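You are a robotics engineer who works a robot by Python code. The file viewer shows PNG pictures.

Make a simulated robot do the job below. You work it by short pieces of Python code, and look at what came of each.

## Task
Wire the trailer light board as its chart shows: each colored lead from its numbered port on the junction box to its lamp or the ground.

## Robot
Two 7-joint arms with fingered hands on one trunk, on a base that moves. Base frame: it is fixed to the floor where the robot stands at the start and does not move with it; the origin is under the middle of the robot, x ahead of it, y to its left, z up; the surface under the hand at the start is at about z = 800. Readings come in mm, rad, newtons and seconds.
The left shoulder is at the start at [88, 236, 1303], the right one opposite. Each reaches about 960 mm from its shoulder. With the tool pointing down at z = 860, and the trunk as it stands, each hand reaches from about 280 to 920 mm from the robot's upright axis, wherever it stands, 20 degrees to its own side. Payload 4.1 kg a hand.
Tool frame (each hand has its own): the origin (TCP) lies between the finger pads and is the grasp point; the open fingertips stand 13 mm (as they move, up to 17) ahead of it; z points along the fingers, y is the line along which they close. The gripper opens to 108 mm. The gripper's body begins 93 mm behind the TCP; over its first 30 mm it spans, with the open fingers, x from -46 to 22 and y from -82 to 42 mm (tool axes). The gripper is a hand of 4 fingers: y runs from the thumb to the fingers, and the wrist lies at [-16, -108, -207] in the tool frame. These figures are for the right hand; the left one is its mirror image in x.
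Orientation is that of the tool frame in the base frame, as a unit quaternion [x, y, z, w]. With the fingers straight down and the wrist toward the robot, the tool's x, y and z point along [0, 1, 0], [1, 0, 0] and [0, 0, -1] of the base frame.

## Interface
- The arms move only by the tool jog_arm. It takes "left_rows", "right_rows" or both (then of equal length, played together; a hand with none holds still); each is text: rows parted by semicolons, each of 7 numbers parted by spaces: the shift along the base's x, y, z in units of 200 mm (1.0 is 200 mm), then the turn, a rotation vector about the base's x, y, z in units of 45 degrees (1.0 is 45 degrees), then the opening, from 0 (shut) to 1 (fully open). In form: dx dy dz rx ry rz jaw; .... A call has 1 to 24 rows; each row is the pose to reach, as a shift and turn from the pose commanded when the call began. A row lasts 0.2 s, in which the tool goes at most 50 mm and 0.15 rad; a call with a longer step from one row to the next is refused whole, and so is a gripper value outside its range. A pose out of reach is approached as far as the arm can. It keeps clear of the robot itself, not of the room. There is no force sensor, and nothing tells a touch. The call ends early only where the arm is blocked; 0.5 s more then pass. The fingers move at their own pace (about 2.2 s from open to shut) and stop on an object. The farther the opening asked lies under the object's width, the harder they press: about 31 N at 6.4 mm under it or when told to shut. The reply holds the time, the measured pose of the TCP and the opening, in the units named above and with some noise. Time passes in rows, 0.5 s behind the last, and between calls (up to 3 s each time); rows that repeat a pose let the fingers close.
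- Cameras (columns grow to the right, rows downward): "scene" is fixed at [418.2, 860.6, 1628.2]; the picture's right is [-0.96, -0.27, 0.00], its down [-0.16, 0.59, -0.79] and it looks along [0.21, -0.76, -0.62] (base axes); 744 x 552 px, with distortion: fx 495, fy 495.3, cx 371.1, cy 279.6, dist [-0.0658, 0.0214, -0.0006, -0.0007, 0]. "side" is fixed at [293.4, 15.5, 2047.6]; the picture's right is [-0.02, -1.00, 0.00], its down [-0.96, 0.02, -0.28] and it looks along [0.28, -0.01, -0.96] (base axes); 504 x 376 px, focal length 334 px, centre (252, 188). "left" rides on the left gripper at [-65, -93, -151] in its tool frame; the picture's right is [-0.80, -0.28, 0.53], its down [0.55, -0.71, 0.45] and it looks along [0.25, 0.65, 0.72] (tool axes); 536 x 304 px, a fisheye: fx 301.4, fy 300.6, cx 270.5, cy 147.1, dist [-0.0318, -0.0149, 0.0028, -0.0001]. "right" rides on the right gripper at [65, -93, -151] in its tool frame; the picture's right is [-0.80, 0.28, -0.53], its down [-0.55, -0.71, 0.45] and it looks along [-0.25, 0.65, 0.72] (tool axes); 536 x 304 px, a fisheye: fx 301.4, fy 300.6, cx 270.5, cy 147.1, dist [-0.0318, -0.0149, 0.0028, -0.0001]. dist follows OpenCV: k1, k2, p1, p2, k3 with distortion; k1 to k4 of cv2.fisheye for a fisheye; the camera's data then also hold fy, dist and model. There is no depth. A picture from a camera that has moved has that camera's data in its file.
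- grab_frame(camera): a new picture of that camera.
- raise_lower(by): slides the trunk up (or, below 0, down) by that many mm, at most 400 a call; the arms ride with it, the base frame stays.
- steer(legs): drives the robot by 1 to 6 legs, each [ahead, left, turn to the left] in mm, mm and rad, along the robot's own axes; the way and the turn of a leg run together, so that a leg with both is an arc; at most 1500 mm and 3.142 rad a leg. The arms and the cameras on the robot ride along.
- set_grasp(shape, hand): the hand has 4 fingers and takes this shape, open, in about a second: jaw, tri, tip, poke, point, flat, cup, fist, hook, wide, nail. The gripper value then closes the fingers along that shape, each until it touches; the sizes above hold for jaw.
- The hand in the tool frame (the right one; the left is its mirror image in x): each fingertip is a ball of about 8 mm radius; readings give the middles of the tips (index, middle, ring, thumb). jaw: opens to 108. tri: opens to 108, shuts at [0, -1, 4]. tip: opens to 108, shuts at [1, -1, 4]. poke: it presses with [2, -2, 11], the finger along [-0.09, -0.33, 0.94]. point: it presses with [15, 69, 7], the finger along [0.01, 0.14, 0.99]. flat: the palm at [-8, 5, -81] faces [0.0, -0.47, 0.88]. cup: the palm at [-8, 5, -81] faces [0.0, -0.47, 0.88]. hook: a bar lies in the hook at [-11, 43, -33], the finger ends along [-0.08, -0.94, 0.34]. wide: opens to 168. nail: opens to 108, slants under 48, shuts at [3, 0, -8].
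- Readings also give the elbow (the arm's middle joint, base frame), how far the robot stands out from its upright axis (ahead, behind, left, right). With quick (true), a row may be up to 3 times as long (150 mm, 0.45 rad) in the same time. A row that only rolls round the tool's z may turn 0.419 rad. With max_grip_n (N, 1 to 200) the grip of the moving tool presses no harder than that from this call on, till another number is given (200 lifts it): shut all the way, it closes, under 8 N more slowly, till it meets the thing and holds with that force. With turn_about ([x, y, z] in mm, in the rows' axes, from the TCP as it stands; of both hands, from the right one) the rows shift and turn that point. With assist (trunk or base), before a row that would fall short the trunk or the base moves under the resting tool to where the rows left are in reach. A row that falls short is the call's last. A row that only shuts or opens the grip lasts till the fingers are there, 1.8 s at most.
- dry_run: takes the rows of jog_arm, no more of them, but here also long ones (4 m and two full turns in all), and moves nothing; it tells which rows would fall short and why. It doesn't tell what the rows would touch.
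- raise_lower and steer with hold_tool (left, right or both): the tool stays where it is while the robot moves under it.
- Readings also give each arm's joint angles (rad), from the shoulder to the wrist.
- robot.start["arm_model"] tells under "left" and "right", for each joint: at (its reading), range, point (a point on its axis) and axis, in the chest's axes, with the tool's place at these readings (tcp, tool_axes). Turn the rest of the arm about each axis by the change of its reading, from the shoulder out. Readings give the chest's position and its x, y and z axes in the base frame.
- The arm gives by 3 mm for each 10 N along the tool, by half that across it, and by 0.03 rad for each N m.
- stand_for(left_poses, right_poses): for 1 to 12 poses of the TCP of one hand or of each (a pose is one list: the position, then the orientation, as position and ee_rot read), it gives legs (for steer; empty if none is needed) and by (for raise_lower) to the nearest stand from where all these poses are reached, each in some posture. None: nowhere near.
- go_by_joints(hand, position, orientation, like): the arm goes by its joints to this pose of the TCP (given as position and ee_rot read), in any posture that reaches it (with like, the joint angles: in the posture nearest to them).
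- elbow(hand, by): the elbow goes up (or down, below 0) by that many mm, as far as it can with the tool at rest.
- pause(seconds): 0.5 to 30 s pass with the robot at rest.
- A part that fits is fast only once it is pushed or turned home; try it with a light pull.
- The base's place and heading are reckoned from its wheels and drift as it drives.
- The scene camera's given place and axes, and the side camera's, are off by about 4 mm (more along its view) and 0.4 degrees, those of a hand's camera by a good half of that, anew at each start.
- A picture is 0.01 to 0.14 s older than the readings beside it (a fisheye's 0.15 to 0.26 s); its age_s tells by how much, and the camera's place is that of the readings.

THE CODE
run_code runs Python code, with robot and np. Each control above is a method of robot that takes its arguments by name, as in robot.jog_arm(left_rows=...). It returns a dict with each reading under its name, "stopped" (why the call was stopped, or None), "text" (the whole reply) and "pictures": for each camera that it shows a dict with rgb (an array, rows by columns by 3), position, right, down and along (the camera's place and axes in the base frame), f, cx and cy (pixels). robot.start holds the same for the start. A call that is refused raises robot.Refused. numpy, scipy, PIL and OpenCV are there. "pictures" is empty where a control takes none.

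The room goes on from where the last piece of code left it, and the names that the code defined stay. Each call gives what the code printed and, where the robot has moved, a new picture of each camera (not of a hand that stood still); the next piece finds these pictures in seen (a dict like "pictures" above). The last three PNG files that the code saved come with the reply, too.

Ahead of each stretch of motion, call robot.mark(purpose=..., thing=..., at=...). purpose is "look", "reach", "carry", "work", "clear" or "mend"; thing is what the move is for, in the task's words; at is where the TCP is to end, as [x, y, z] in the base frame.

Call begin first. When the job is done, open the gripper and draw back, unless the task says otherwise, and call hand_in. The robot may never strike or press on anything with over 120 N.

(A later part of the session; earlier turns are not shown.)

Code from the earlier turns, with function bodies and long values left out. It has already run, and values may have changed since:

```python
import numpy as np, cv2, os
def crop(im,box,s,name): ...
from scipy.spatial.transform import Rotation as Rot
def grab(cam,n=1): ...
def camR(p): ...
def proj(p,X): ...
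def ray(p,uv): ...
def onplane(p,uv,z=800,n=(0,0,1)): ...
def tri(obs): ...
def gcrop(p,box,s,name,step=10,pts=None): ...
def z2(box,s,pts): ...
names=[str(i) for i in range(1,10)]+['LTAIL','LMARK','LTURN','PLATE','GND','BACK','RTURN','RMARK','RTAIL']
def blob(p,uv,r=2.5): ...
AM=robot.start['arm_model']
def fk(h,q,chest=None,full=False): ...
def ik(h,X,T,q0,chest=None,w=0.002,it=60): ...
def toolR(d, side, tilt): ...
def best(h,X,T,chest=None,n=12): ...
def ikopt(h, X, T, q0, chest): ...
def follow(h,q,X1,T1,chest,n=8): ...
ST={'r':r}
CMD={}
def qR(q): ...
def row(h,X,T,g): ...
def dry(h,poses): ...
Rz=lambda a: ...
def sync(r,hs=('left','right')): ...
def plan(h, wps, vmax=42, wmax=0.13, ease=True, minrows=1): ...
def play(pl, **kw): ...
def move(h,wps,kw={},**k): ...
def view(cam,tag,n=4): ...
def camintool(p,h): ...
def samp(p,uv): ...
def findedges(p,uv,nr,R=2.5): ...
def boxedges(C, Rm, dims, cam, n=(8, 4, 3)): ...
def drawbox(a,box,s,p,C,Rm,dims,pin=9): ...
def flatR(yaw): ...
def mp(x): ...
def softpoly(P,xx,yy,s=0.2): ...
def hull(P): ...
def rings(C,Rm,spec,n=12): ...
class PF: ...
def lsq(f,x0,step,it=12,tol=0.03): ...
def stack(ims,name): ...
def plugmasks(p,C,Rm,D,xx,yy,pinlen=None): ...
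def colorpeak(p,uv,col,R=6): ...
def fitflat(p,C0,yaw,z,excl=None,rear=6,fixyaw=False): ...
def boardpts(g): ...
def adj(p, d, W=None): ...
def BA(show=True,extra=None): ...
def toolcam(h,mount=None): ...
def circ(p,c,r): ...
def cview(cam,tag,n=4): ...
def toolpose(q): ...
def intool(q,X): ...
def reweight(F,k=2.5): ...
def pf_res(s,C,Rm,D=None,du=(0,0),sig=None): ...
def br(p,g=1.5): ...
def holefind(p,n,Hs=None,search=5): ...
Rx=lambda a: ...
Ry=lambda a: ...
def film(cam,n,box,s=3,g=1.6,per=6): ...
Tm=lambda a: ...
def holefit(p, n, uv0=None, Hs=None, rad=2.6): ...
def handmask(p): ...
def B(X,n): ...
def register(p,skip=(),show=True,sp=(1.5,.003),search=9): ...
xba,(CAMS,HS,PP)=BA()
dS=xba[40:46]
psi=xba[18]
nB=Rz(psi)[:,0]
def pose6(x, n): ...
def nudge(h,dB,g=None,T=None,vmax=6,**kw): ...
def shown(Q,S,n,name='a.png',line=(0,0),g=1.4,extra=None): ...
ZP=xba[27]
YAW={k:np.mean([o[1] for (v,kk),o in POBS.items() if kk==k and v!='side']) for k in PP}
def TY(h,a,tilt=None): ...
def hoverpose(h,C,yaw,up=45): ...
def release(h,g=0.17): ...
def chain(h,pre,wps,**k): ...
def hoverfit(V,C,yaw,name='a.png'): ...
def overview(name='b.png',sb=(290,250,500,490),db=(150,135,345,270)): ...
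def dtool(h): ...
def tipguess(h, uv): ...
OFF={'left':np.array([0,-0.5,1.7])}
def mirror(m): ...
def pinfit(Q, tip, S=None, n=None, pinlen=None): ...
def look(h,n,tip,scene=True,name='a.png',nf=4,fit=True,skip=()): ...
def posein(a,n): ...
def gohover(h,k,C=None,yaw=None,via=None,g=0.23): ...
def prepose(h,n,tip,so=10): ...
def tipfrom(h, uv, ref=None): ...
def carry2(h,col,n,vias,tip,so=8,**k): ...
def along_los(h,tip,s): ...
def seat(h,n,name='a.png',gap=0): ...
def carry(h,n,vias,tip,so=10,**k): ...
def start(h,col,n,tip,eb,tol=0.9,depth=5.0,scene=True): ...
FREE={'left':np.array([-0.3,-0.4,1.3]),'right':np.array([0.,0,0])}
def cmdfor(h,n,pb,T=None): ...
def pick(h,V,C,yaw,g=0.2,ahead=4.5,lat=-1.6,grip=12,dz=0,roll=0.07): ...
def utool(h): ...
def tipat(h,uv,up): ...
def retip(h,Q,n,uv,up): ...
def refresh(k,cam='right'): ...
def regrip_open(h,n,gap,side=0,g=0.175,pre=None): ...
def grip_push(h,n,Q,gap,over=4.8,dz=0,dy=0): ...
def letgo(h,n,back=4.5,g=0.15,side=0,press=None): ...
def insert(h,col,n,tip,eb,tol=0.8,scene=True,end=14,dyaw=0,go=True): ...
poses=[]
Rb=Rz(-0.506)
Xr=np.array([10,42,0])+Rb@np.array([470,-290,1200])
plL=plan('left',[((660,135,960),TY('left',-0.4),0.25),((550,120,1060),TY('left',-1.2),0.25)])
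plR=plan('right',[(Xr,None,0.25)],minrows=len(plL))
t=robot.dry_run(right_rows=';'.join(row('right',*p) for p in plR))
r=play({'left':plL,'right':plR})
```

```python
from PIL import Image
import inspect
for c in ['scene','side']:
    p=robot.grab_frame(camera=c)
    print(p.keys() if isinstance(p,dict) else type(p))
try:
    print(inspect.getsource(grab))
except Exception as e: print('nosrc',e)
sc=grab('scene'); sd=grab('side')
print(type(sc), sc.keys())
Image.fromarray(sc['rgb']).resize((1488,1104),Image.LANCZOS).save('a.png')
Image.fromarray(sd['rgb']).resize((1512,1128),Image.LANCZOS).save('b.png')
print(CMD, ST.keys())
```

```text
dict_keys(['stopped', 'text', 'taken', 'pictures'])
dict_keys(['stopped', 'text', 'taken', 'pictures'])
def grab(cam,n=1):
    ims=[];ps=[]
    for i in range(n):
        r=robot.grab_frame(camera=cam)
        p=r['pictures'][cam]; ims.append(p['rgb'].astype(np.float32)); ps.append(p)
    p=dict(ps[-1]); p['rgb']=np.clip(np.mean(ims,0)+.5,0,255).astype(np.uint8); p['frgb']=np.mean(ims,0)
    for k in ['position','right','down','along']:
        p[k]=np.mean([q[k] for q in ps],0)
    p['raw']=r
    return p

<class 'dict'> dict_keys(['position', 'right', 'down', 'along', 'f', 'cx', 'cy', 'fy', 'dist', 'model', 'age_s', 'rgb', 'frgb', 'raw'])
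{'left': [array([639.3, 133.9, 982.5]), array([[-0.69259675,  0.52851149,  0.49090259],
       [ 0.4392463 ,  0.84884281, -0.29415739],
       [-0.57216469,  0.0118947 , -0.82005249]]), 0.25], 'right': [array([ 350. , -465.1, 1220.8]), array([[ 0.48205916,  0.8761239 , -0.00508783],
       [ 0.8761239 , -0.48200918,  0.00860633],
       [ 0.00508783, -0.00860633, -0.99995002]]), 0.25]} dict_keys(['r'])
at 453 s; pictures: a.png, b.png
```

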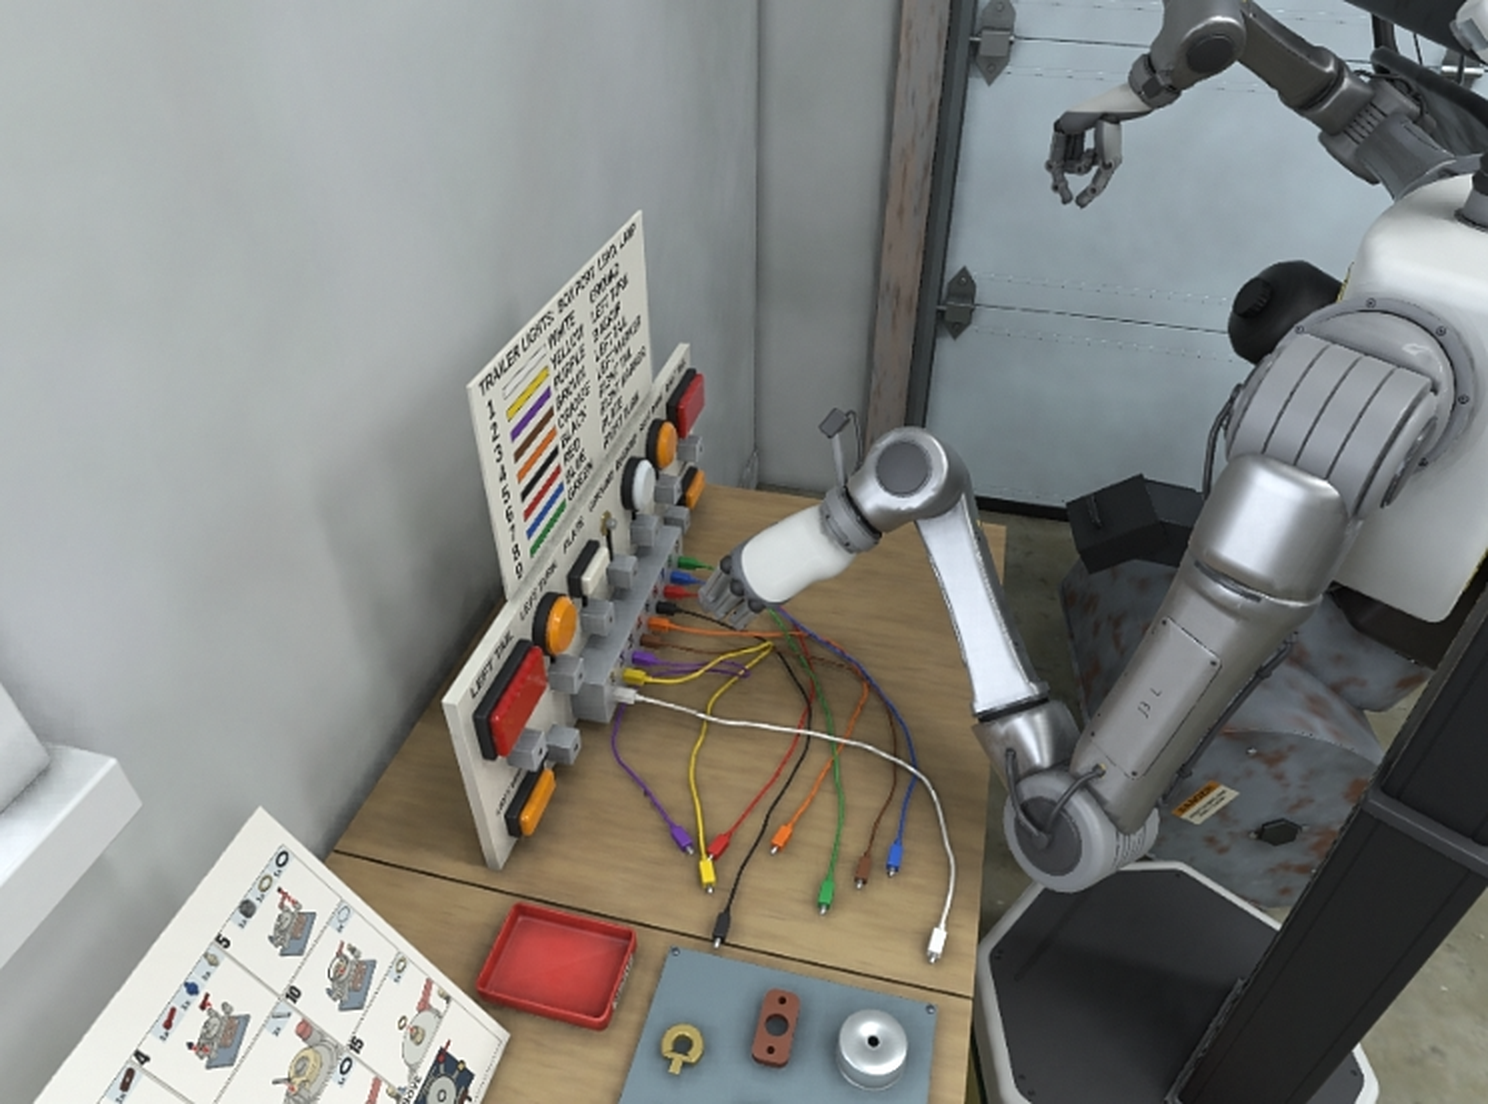

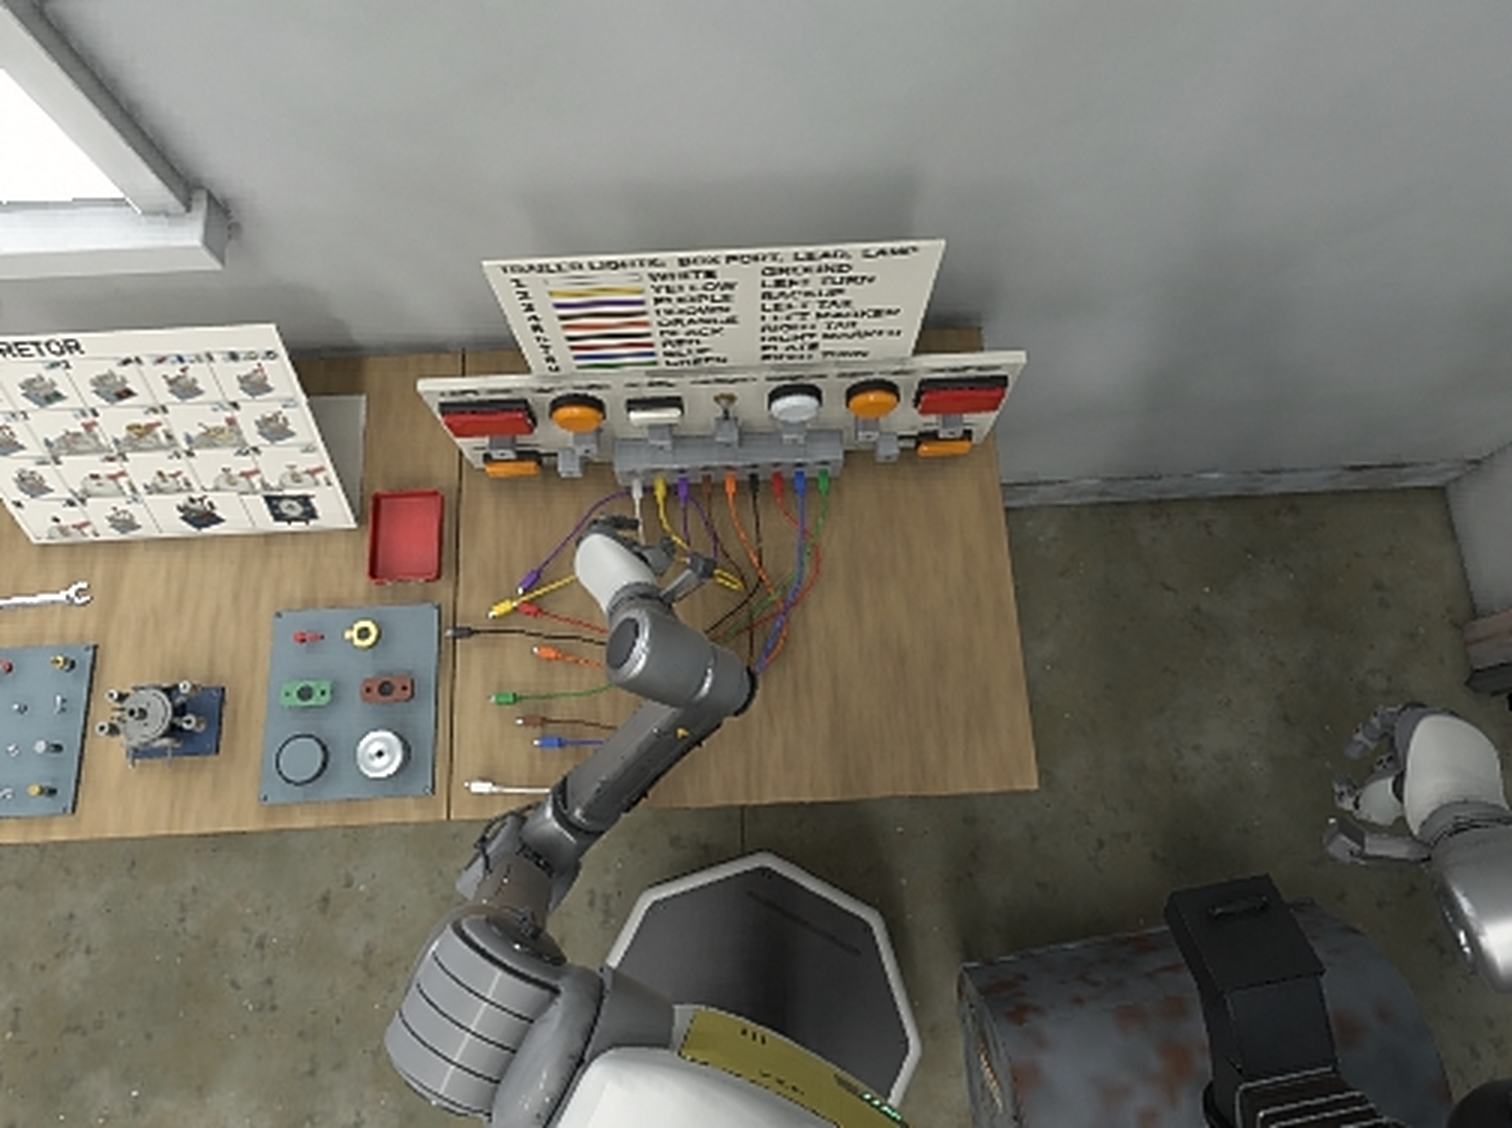

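```python
import inspect
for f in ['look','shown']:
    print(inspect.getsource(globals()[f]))
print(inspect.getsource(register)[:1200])
pr=grab('right',2);Image.fromarray(br(pr,1.1)).resize((1072,608),Image.LANCZOS).save('a.png')
sc=grab('scene',3);gcrop(br(sc,1.3),(500,0,744,200),5,'b.png',20,pts=proj(adj(sc,dS),[ST['r']['right_elbow']]))
```

```text
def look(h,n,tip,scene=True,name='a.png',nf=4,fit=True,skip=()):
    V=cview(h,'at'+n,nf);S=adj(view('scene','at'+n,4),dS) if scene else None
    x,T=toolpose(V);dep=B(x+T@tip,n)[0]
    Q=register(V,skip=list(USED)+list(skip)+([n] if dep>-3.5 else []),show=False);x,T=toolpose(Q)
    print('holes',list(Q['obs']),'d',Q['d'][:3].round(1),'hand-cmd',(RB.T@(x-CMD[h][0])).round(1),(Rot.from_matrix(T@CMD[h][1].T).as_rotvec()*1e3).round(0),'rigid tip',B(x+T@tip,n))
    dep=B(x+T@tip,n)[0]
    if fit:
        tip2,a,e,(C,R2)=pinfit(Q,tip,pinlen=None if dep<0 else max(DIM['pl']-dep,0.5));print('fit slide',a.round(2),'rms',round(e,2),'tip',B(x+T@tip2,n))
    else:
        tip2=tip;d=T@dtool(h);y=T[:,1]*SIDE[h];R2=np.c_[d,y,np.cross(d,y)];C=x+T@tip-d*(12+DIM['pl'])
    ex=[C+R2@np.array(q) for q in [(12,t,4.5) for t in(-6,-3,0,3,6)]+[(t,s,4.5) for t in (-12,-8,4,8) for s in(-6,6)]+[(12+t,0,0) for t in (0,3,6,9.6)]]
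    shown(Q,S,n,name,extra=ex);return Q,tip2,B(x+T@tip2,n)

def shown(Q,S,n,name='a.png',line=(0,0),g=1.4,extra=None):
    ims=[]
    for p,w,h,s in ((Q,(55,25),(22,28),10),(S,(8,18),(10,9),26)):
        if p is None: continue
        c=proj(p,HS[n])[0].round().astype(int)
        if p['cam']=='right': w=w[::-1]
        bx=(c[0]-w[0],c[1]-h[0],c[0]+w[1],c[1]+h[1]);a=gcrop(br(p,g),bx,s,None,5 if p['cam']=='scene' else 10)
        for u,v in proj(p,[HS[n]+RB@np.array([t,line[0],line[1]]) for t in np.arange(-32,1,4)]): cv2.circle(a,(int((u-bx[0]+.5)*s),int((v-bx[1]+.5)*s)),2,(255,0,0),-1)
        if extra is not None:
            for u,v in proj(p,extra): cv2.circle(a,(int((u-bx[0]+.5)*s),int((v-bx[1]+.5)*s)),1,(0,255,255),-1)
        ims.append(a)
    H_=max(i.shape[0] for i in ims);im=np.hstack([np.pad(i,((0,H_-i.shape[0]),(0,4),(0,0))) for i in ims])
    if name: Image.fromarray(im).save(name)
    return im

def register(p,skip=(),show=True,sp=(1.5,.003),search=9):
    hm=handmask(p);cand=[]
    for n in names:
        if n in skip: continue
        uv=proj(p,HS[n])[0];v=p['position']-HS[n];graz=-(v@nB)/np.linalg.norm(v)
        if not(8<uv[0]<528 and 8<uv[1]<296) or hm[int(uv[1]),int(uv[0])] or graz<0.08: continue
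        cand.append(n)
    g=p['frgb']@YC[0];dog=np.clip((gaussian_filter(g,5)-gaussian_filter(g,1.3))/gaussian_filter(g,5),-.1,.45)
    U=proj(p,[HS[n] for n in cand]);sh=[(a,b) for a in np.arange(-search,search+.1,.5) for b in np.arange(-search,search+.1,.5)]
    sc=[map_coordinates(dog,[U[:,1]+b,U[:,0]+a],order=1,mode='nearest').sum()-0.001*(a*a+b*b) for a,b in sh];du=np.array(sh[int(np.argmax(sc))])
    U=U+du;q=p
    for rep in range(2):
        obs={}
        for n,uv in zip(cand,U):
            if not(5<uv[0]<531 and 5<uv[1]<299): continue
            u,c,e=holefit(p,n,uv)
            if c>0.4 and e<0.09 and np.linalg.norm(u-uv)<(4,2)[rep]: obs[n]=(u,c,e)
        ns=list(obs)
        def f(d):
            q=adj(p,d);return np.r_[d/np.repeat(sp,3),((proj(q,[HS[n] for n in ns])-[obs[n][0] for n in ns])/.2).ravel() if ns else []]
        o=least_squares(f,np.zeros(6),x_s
at 453 s; pictures: a.png, b.png
```

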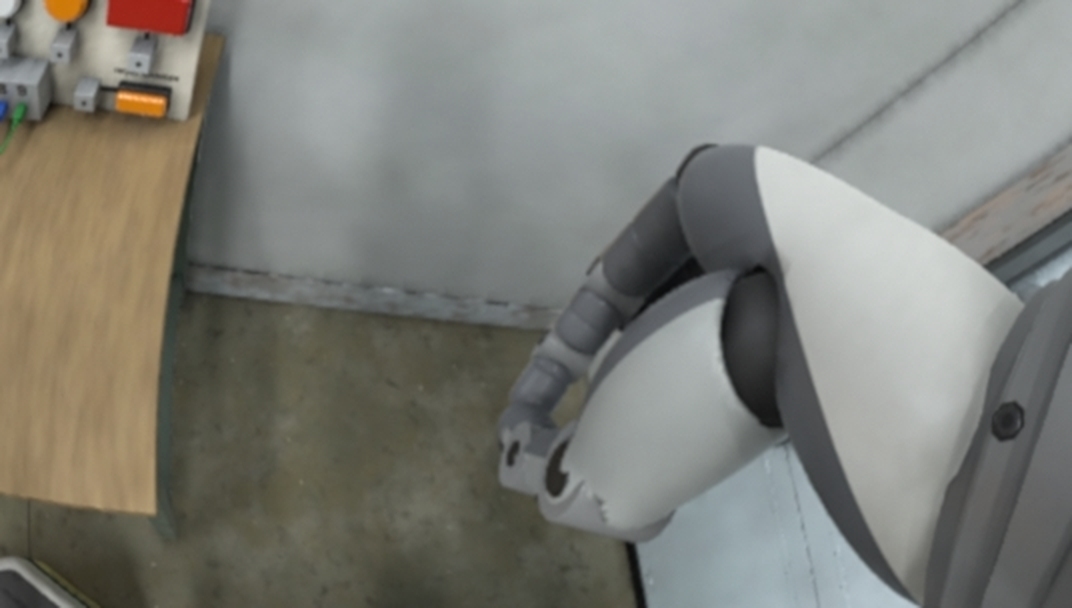

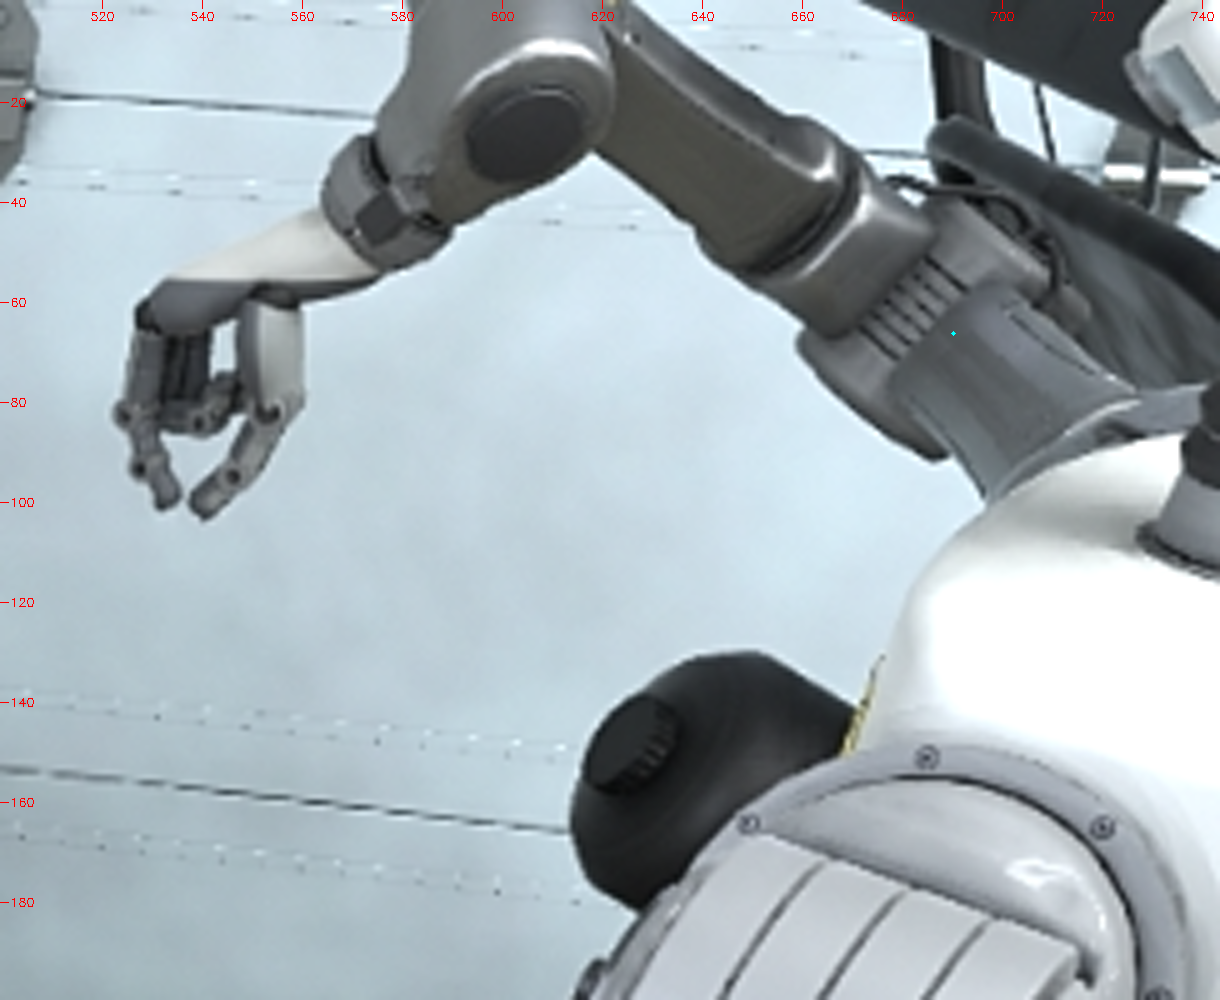

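```python
OFF['right']=np.array([0.2,0.5,1.8]);FREE['right']=np.array([-0.3,0.4,1.3])
sc,sd=overview('b.png',sb=(320,380,490,490),db=(140,180,220,275))
guess={'white':(380,350,1.4),'blue':(431,271,1.6),'brown':(458,291,1.6),'green':(486,330,1.6),'orange':(545,277,1.3),'black':(565,385,1.6),'red':(600,300,1.3),'yellow':(597,335,1.9),'purple':(640,295,2.3)}
# image positions read in the scene picture (plug body centres)
uv={'white':(468.3,470.5),'blue':(447.3,427.5),'brown':(431.3,434.5),'green':(412.7,445.5),'orange':(391,417),'black':(360.5,462.5),'red':(359,422),'yellow':(353.5,435.5),'purple':(339.5,417.5)}
a=gcrop(br(sc,1.2),(320,390,490,490),8,None)
for c in guess:
    C0=onplane(sc,uv[c],ZP)
    C,yaw,e,F=fitflat(sc,C0,guess[c][2],ZP);print(c,C0.round(0),C.round(1),round(yaw,2),round(e,1))
    PP[c,'L']=C;YAW[c,'L']=yaw;drawbox(a,(320,390),8,sc,C,Rz(yaw),(24,12,9),9.6)
Image.fromarray(a).save('a.png')
```

```text
white [377. 350. 806.] [377.8 351.1 806.2] 1.44 6.3
blue [429. 268. 806.] [429.1 269.9 806.2] 1.57 5.2
brown [456. 292. 806.] [455.9 292.6 806.2] 1.58 4.2
green [486. 326. 806.] [485.7 328.6 806.2] 1.57 3.9
orange [541. 274. 806.] [541.7 278.2 806.2] 1.29 4.9
black [571. 387. 806.] [571.  387.7 806.2] 1.56 8.1
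red [599. 302. 806.] [599.3 306.9 806.2] 1.28 14.5
yellow [600. 335. 806.] [600.7 336.1 806.2] 2.02 9.4
purple [639. 302. 806.] [637.1 305.2 806.2] 2.39 3.7
at 453 s; pictures: b.png, a.png
```

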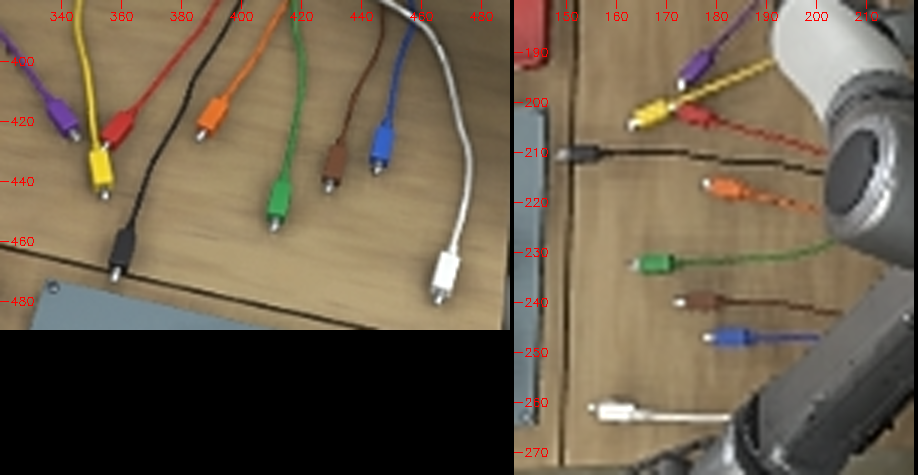

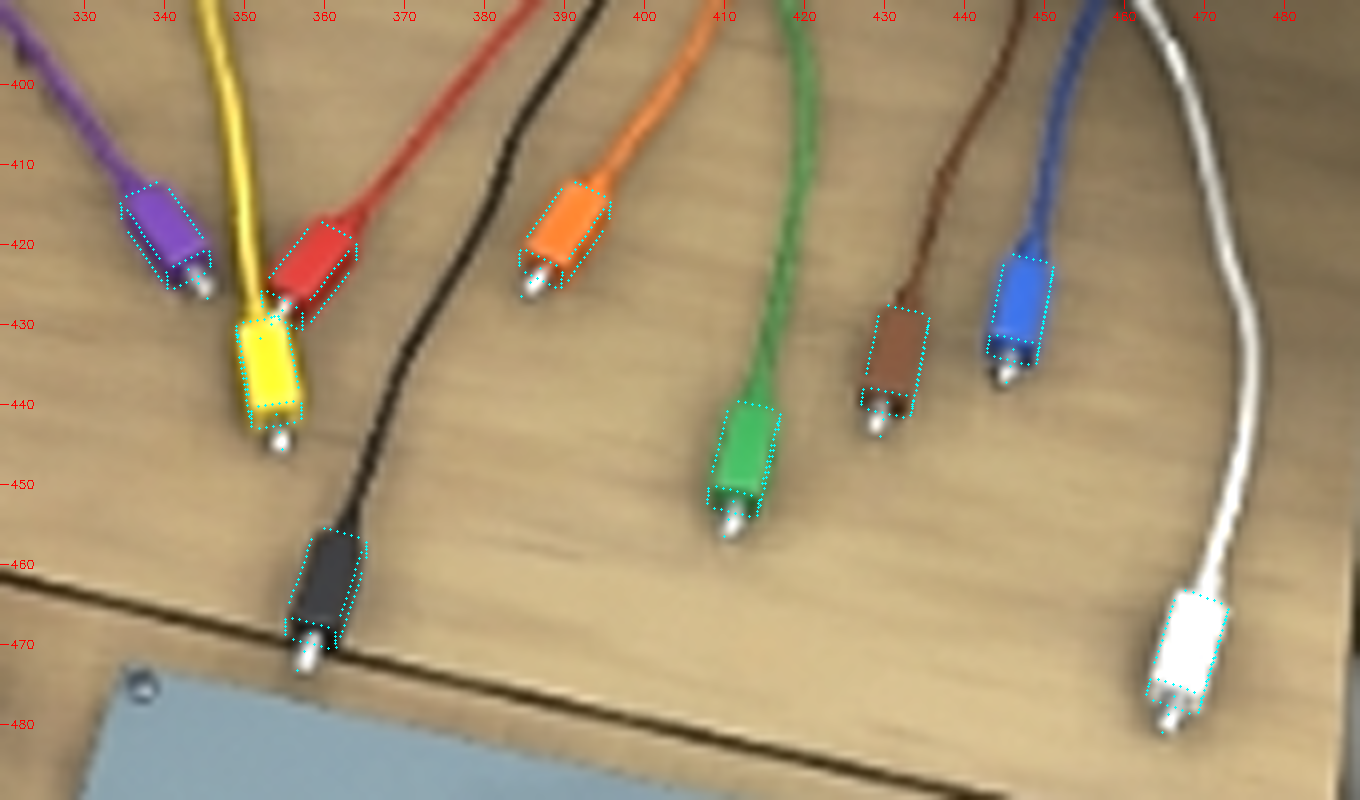

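```python
TARGET={'white':'GND','yellow':'LTURN','purple':'BACK','brown':'LTAIL','orange':'LMARK','black':'RTAIL','red':'RMARK','blue':'PLATE','green':'RTURN'}
rg=np.array(AM['right']['range'])
def marg(q): return min((q-rg[:,0]).min(),(rg[:,1]-q).min())
def test(x0,y0,hd,dz,show=False):
    ch=(np.array([x0+3,y0,1294+dz]),Rz(hd));q=np.array([-0.2,0.3,-1.0,1.8,-0.7,-1.0,2.0]);out=[]
    for c in ['white','blue','orange','brown','red','green','black','yellow','purple']:
        X=PP[c,'L']+[0,0,6];T=TY('right',YAW[c,'L'])
        if c=='white': q,e=ikopt('right',X,T,q,ch)
        else: q,e=follow('right',q,X,T,ch,6)
        el=fk('right',q,ch,True)[2][3];a=(c,round(e,3),round(marg(q),2),el.round(0).tolist(),q.round(1).tolist())
        n=TARGET[c];X=HS[n]-15*nB+[0,0,3];T=TY('right',psi-0.04)
        q,e2=follow('right',q,X,T,ch,6);el2=fk('right',q,ch,True)[2][3]
        if show: print(a,'\n   ',n,round(e2,3),round(marg(q),2),el2.round(0).tolist(),q.round(1).tolist())
        out.append((max(e,e2),min(a[2],marg(q)),min(el[2],el2[2])))
    o=np.array(out);return o[:,0].max().round(3),o[:,1].min().round(2),o[:,2].min().round(0)
for s in [(10,225,.5,0),(10,225,.5,60),(10,150,.5,0),(10,150,.5,60),(10,150,.3,30),(10,225,.3,30),(10,100,.5,30),(10,150,.7,30)]:
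    print(s,test(*s))
test(10,225,.5,60,True)
```

```text
(10, 225, 0.5, 0) (np.float64(0.0), np.float64(0.23), np.float64(919.0))
(10, 225, 0.5, 60) (np.float64(0.0), np.float64(0.28), np.float64(979.0))
(10, 150, 0.5, 0) (np.float64(0.0), np.float64(0.22), np.float64(914.0))
(10, 150, 0.5, 60) (np.float64(0.0), np.float64(0.24), np.float64(975.0))
(10, 150, 0.3, 30) (np.float64(0.0), np.float64(0.11), np.float64(941.0))
(10, 225, 0.3, 30) (np.float64(0.0), np.float64(0.2), np.float64(950.0))
(10, 100, 0.5, 30) (np.float64(0.0), np.float64(0.2), np.float64(941.0))
(10, 150, 0.7, 30) (np.float64(0.0), np.float64(0.25), np.float64(947.0))
('white', np.float64(0.0), np.float64(0.62), [155.0, -84.0, 994.0], [-0.3, 0.3, -0.9, 1.9, -0.8, -1.0, 2.0]) 
    GND 0.0 0.45 [320.0, 59.0, 994.0] [0.2, 0.1, 0.1, 1.5, -0.7, -1.6, 2.2]
('blue', np.float64(0.0), np.float64(0.52), [128.0, -132.0, 1018.0], [-0.4, 0.4, -0.7, 2.0, -0.5, -0.7, 1.6]) 
    PLATE 0.0 0.42 [323.0, 120.0, 1002.0] [0.3, 0.0, 0.1, 1.4, -0.8, -1.6, 2.2]
('orange', np.float64(0.0), np.float64(0.67), [174.0, -65.0, 987.0], [-0.2, 0.3, -0.5, 1.8, -0.5, -0.9, 1.7]) 
    LMARK 0.0 0.34 [344.0, 180.0, 1028.0] [0.5, -0.1, -0.0, 1.0, -0.9, -1.5, 2.6]
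('brown', np.float64(0.0), np.float64(0.57), [176.0, -125.0, 1010.0], [-0.3, 0.5, -0.7, 1.9, -0.4, -0.8, 1.7]) 
    LTAIL 0.0 0.28 [359.0, 225.0, 1056.0] [0.6, -0.1, -0.1, 1.0, -0.9, -1.7, 2.5]
('red', np.float64(0.0), np.float64(0.7), [235.0, -39.0, 983.0], [-0.1, 0.3, -0.5, 1.7, -0.4, -0.9, 1.8]) 
    RMARK 0.0 0.74 [301.0, -47.0, 1000.0] [0.1, 0.3, 0.3, 1.4, -0.5, -1.2, 2.1]
('green', np.float64(0.0), np.float64(0.63), [169.0, -66.0, 987.0], [-0.2, 0.3, -0.6, 1.9, -0.4, -0.8, 1.5]) 
    RTURN 0.0 0.64 [309.0, -25.0, 998.0] [0.1, 0.3, 0.3, 1.6, -0.5, -1.4, 2.0]
('black', np.float64(0.0), np.float64(0.64), [248.0, -3.0, 979.0], [0.0, 0.2, -0.6, 1.7, -0.3, -0.8, 1.5]) 
    RTAIL 0.0 0.75 [309.0, -85.0, 1016.0] [0.0, 0.4, 0.4, 1.5, -0.4, -1.3, 1.9]
('yellow', np.float64(0.0), np.float64(0.81), [353.0, -92.0, 1037.0], [0.1, 0.6, -0.7, 1.7, 0.5, -0.6, 0.9]) 
    LTURN 0.0 0.32 [332.0, 176.0, 1021.0] [0.4, -0.1, 0.1, 1.3, -0.9, -1.6, 2.3]
('purple', np.float64(0.0), np.float64(0.99), [494.0, -94.0, 1167.0], [0.6, 0.9, -1.2, 1.5, 1.6, -0.3, 0.1]) 
    BACK 0.0 0.56 [311.0, 31.0, 991.0] [0.2, 0.2, 0.3, 1.6, -0.7, -1.4, 2.0]
at 453 s; pictures: none, as the robot has not moved
```

```python
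ch=(np.array([8,225,1354.]),Rz(0.5));q0=np.array(ST['r']['right_joint angles'])
print(fk('right',q0,ch)[0].round(0))
Xh,Th=hoverpose('right',PP['white','L'],YAW['white','L']);print(Xh.round(0))
def jpath(q0,q1,ch):
    X0=fk('right',q0,ch)[0];X1=fk('right',q1,ch)[0];d=(X1-X0)/np.linalg.norm(X1-X0)
    for u in np.linspace(0,1,11):
        x,t,p,_=fk('right',q0+(q1-q0)*u,ch,True);v=x-X0;s=np.clip(v@d,0,np.linalg.norm(X1-X0))
        print(round(u,1),x.round(0),'dev',np.linalg.norm(v-s*d).round(0),'cam',(x+t@[65,-93,-151]).round(0),'wrist',p[5].round(0),'elbow',p[3].round(0))
q1,e=ikopt('right',Xh+[0,0,80],Th,np.array([-0.3,0.3,-0.9,1.9,-0.8,-1.0,2.0]),ch);print(q1.round(2),e);jpath(q0,q1,ch)
# without the flip?
q=q0
for X,T in [(Xh+[0,0,80],Th),(HS['GND']-15*nB,TY('right',0)),(HS['LTAIL']-15*nB,TY('right',0))]:
    q,e=follow('right',q,X,T,ch,14);print(q.round(2),round(e,3),fk('right',q,ch,True)[2][3].round(0))
```

```text
[ 607.  239. 1285.]
[353. 332. 852.]
[-0.34  0.3  -0.97  2.28 -0.74 -1.26  1.73] 2.3201597623078693e-05
0.0 [ 607.  239. 1285.] dev 0.0 cam [ 495.  250. 1436.] wrist [ 521.  172. 1492.] elbow [ 526. -136. 1366.]
0.1 [ 543.  322. 1233.] dev 68.0 cam [ 494.  283. 1411.] wrist [ 522.  188. 1424.] elbow [ 528. -125. 1312.]
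0.2 [ 477.  384. 1220.] dev 133.0 cam [ 507.  295. 1384.] wrist [ 513.  199. 1359.] elbow [ 519. -117. 1256.]
0.3 [ 436.  422. 1233.] dev 185.0 cam [ 527.  292. 1335.] wrist [ 494.  205. 1298.] elbow [ 499. -112. 1200.]
0.4 [ 430.  439. 1247.] dev 207.0 cam [ 533.  281. 1257.] wrist [ 467.  208. 1244.] elbow [ 467. -109. 1147.]
0.5 [ 448.  439. 1238.] dev 197.0 cam [ 504.  273. 1168.] wrist [ 433.  209. 1198.] elbow [ 424. -108. 1099.]
0.6 [ 471.  427. 1199.] dev 164.0 cam [ 438.  272. 1096.] wrist [ 395.  209. 1160.] elbow [ 373. -107. 1059.]
0.7 [ 478.  407. 1136.] dev 125.0 cam [ 357.  282. 1063.] wrist [ 354.  209. 1131.] elbow [ 314. -105. 1028.]
0.8 [ 460.  384. 1062.] dev 86.0 cam [ 292.  297. 1067.] wrist [ 311.  209. 1110.] elbow [ 250. -102. 1007.]
0.9 [417. 359. 991.] dev 47.0 cam [ 261.  310. 1086.] wrist [ 269.  211. 1097.] elbow [184. -95. 997.]
1.0 [353. 332. 932.] dev 0.0 cam [ 256.  311. 1093.] wrist [ 228.  216. 1092.] elbow [117. -85. 998.]
[ 1.57 -0.04 -2.36  2.31 -2.63  1.8   0.74] 0.205 [ 442.  350. 1312.]
[ 1.26  1.05 -1.97  1.49 -2.24  1.34  0.21] 0.0 [ 568.  -32. 1342.]
[ 1.36  0.45 -1.92  0.95 -1.97  1.5   0.1 ] 0.0 [ 549.  192. 1295.]
at 453 s; pictures: none, as the robot has not moved
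```

```python
robot.mark(purpose="reach",thing="white lead's free plug",at=[float(v) for v in PP['white','L']+[0,0,7]])
r=robot.steer(legs=[[-6,190,1.003]]);ST['r']=r;print(r['text'])
if not r['stopped']:
    r=robot.raise_lower(by=60);ST['r']=r;print(r['text'])
sync(r)
```

```text
clock: 456.1
left_position: [280.5, 790.9, 984.1]
left_ee_rot: [-0.198, 0.933, 0.067, 0.293]
left_width: 27.0
left_shape: tip
left_fingertips: [[0.2, 22.5, 3.5], [9.5, -3.9, -50.6], [26.6, -7.4, -60.1], [1.3, -22.7, 2.7]]
left_joint angles: [0.035, 0.272, -0.187, 2.288, -0.499, -1.812, 1.745]
left_elbow: [-43.9, 568.1, 924.2]
right_position: [616.2, 216.2, 1220.2]
right_ee_rot: [0.52, 0.854, -0.003, -0.004]
right_width: 53.8
right_shape: tip
right_fingertips: [[-0.3, 35.4, 4.2], [-8.6, -4.7, -50.6], [-27.0, -7.1, -60.0], [-3.7, -35.5, 2.7]]
right_joint angles: [0.991, 1.295, -0.415, 2.059, -1.876, 1.641, -2.286]
right_elbow: [518.6, -155.7, 1303.1]
trunk travel left (down, up): [-800.0, 140.0]
robot x, y, heading: [9.1, 216.4, 0.477]
stands out: [599.0, 289.0, 436.0, 647.0]
chest position: [12.6, 216.1, 1293.8]
chest axes: [[0.8898, 0.4563, -0.0031], [-0.4563, 0.8898, 0.0013], [0.0034, 0.0003, 1.0]]
clock: 457.4
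left_position: [278.6, 789.1, 1043.2]
left_ee_rot: [-0.199, 0.933, 0.066, 0.293]
left_width: 27.0
left_shape: tip
left_fingertips: [[0.2, 22.5, 3.5], [9.5, -3.9, -50.6], [26.6, -7.4, -60.1], [1.3, -22.7, 2.7]]
left_joint angles: [0.038, 0.272, -0.185, 2.29, -0.499, -1.817, 1.742]
left_elbow: [-42.2, 569.4, 982.4]
right_position: [615.3, 216.0, 1279.5]
right_ee_rot: [0.52, 0.854, -0.002, -0.004]
right_width: 53.8
right_shape: tip
right_fingertips: [[-0.3, 35.4, 4.2], [-8.6, -4.7, -50.6], [-27.0, -7.1, -60.0], [-3.7, -35.5, 2.7]]
right_joint angles: [0.995, 1.299, -0.417, 2.058, -1.873, 1.642, -2.286]
right_elbow: [521.9, -154.7, 1363.9]
trunk travel left (down, up): [-860.0, 80.0]
robot x, y, heading: [9.2, 216.3, 0.475]
stands out: [599.0, 289.0, 436.0, 647.0]
chest position: [11.5, 216.2, 1351.6]
chest axes: [[0.8901, 0.4558, -0.0029], [-0.4558, 0.8901, 0.0008], [0.0029, 0.0006, 1.0]]
at 457 s; pictures: scene, right, left, side
```

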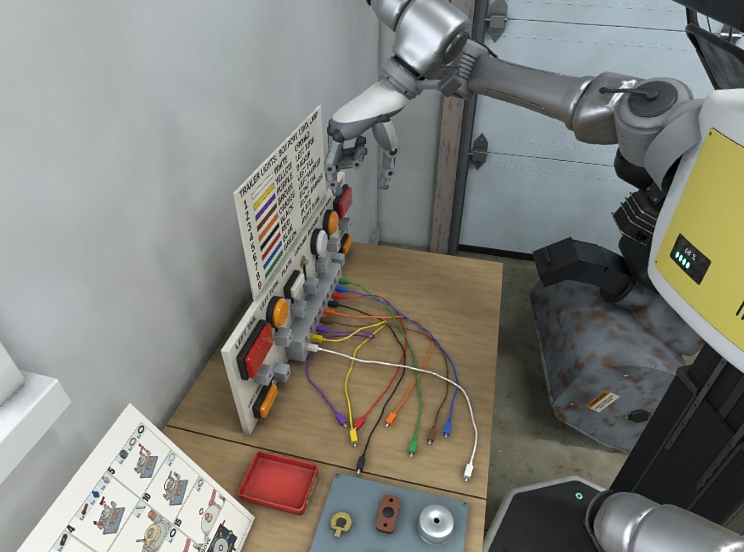

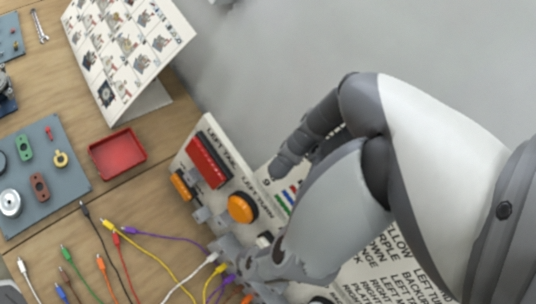

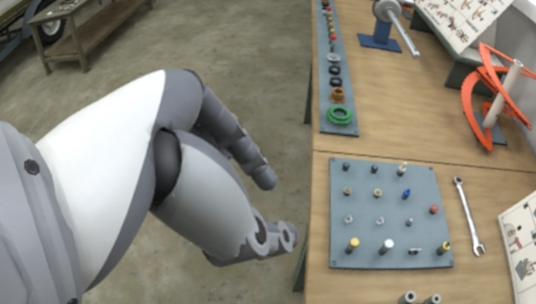

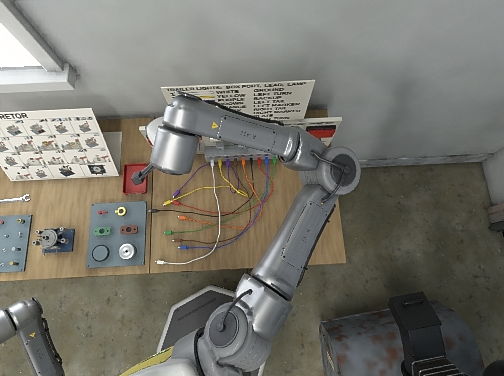

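```python
CMD['right'][2]=0.5
R0=cview('right','stand2',4)
sc,sd=overview('b.png')
a=gcrop(br(R0,1.2),(0,130,280,304),5,None)
for c in TARGET: drawbox(a,(0,130),5,R0,PP[c,'L'],Rz(YAW[c,'L']),(24,12,9),9.6)
for n in ['LTAIL','LMARK','LTURN','PLATE','1','2']:
    u,v=proj(R0,HS[n])[0];cv2.circle(a,(int((u+.5)*5),int((v-130+.5)*5)),2,(255,0,0),-1)
Image.fromarray(a).save('a.png')
```

```text
at 457 s; pictures: b.png, a.png
```

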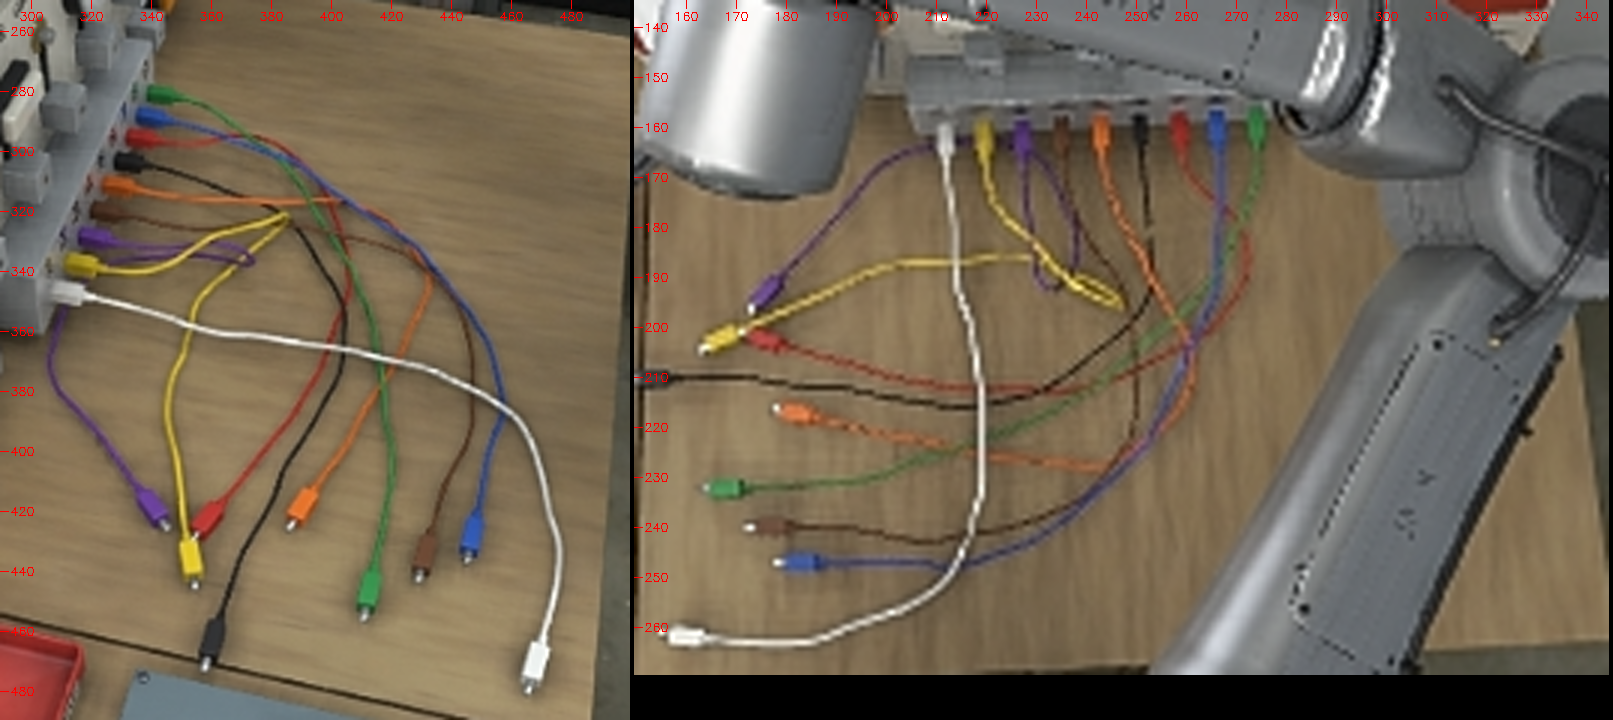

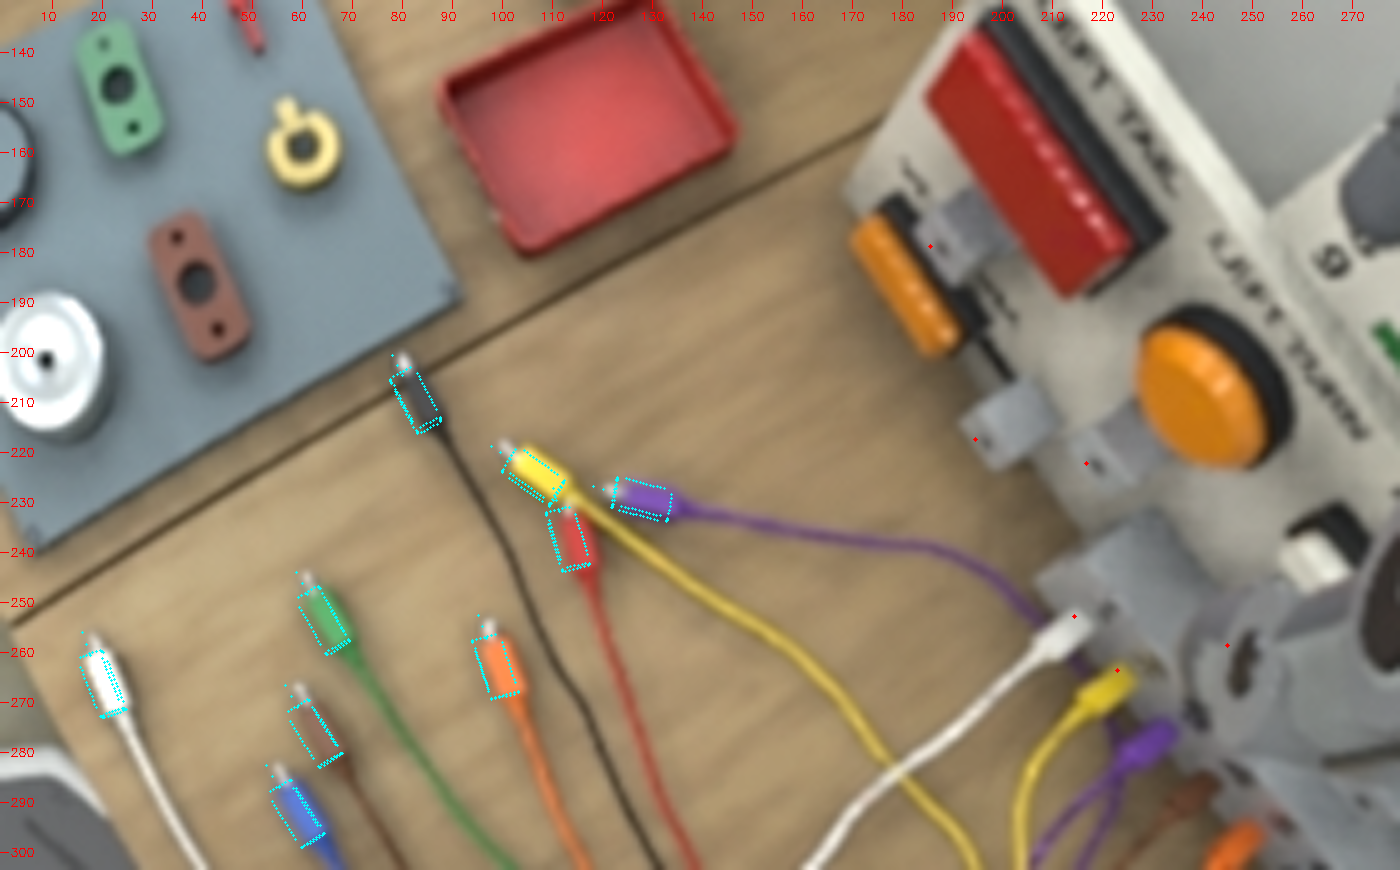

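```python
r=ST['r'];ch=(np.array(r['chest position']),np.array(r['chest axes']).T);q0=np.array(r['right_joint angles'])
print(fk('right',q0,ch)[0].round(0),r['right_position'])
Xh,Th=hoverpose('right',PP['white','L'],YAW['white','L']);Xp=Xh+[20,8,75]
q1,e=ikopt('right',Xp,Th,np.array([-0.3,0.3,-0.9,1.9,-0.8,-1.0,2.0]),ch);print(q1.round(2),e);jpath(q0,q1,ch)
try:
    r=robot.go_by_joints(hand='right',position=[float(v) for v in Xp],orientation=[float(v) for v in Rot.from_matrix(Th).as_quat()],like=[float(v) for v in q1])
    ST['r']=r;print(r['text']);CMD['right'][0]=Xp;CMD['right'][1]=Th
    R1=cview('right','prehover',4);Image.fromarray(br(R1,1.2)).resize((1340,760),Image.LANCZOS).save('a.png')
except robot.Refused as e: print('refused',e)
```

```text
[ 611.  213. 1282.] [615.3, 216.0, 1279.5]
[-0.27  0.27 -0.96  2.23 -0.69 -1.27  1.7 ] 2.5817139030847497e-05
0.0 [ 611.  213. 1282.] dev 0.0 cam [ 499.  228. 1434.] wrist [ 523.  149. 1490.] elbow [ 520. -159. 1364.]
0.1 [ 549.  301. 1234.] dev 68.0 cam [ 499.  262. 1412.] wrist [ 526.  166. 1424.] elbow [ 524. -146. 1311.]
0.2 [ 486.  367. 1225.] dev 135.0 cam [ 514.  275. 1388.] wrist [ 518.  179. 1361.] elbow [ 516. -135. 1255.]
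0.3 [ 448.  408. 1241.] dev 188.0 cam [ 536.  273. 1341.] wrist [ 501.  188. 1302.] elbow [ 498. -127. 1199.]
0.4 [ 445.  426. 1257.] dev 212.0 cam [ 545.  266. 1264.] wrist [ 477.  194. 1249.] elbow [ 468. -121. 1146.]
0.5 [ 468.  427. 1249.] dev 202.0 cam [ 518.  261. 1175.] wrist [ 446.  199. 1203.] elbow [ 428. -116. 1097.]
0.6 [ 493.  417. 1208.] dev 169.0 cam [ 455.  266. 1101.] wrist [ 410.  202. 1164.] elbow [ 379. -110. 1056.]
0.7 [ 502.  400. 1141.] dev 129.0 cam [ 377.  280. 1066.] wrist [ 371.  206. 1133.] elbow [ 323. -104. 1023.]
0.8 [ 483.  381. 1063.] dev 90.0 cam [ 313.  299. 1067.] wrist [ 330.  210. 1109.] elbow [ 261.  -97. 1000.]
0.9 [439. 361. 989.] dev 49.0 cam [ 282.  315. 1083.] wrist [ 288.  216. 1094.] elbow [197. -86. 987.]
1.0 [373. 340. 927.] dev 0.0 cam [ 276.  319. 1088.] wrist [ 248.  224. 1087.] elbow [132. -72. 985.]
clock: 462.2
left_position: [278.8, 790.8, 1043.7]
left_ee_rot: [-0.199, 0.933, 0.066, 0.293]
left_width: 27.0
left_shape: tip
left_fingertips: [[0.2, 22.5, 3.5], [9.5, -3.9, -50.6], [26.6, -7.4, -60.1], [1.3, -22.7, 2.7]]
left_joint angles: [0.038, 0.272, -0.187, 2.283, -0.499, -1.812, 1.745]
left_elbow: [-41.2, 570.1, 984.0]
right_position: [372.9, 339.5, 926.6]
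right_ee_rot: [0.716, 0.63, 0.226, -0.199]
right_width: 54.0
right_shape: tip
right_fingertips: [[-0.3, 35.4, 4.2], [-8.6, -4.7, -50.6], [-27.1, -7.6, -59.6], [-3.7, -35.5, 2.7]]
right_joint angles: [-0.316, 0.232, -0.922, 2.238, -0.691, -1.227, 1.646]
right_elbow: [113.1, -66.6, 989.5]
trunk travel left (down, up): [-860.0, 80.0]
robot x, y, heading: [9.2, 216.3, 0.475]
stands out: [518.0, 289.0, 438.0, 379.0]
chest position: [8.8, 217.5, 1353.7]
chest axes: [[0.8901, 0.4558, -0.0015], [-0.4558, 0.8901, -0.0006], [0.0011, 0.0012, 1.0]]
at 462 s; pictures: scene, right, side, a.png
```

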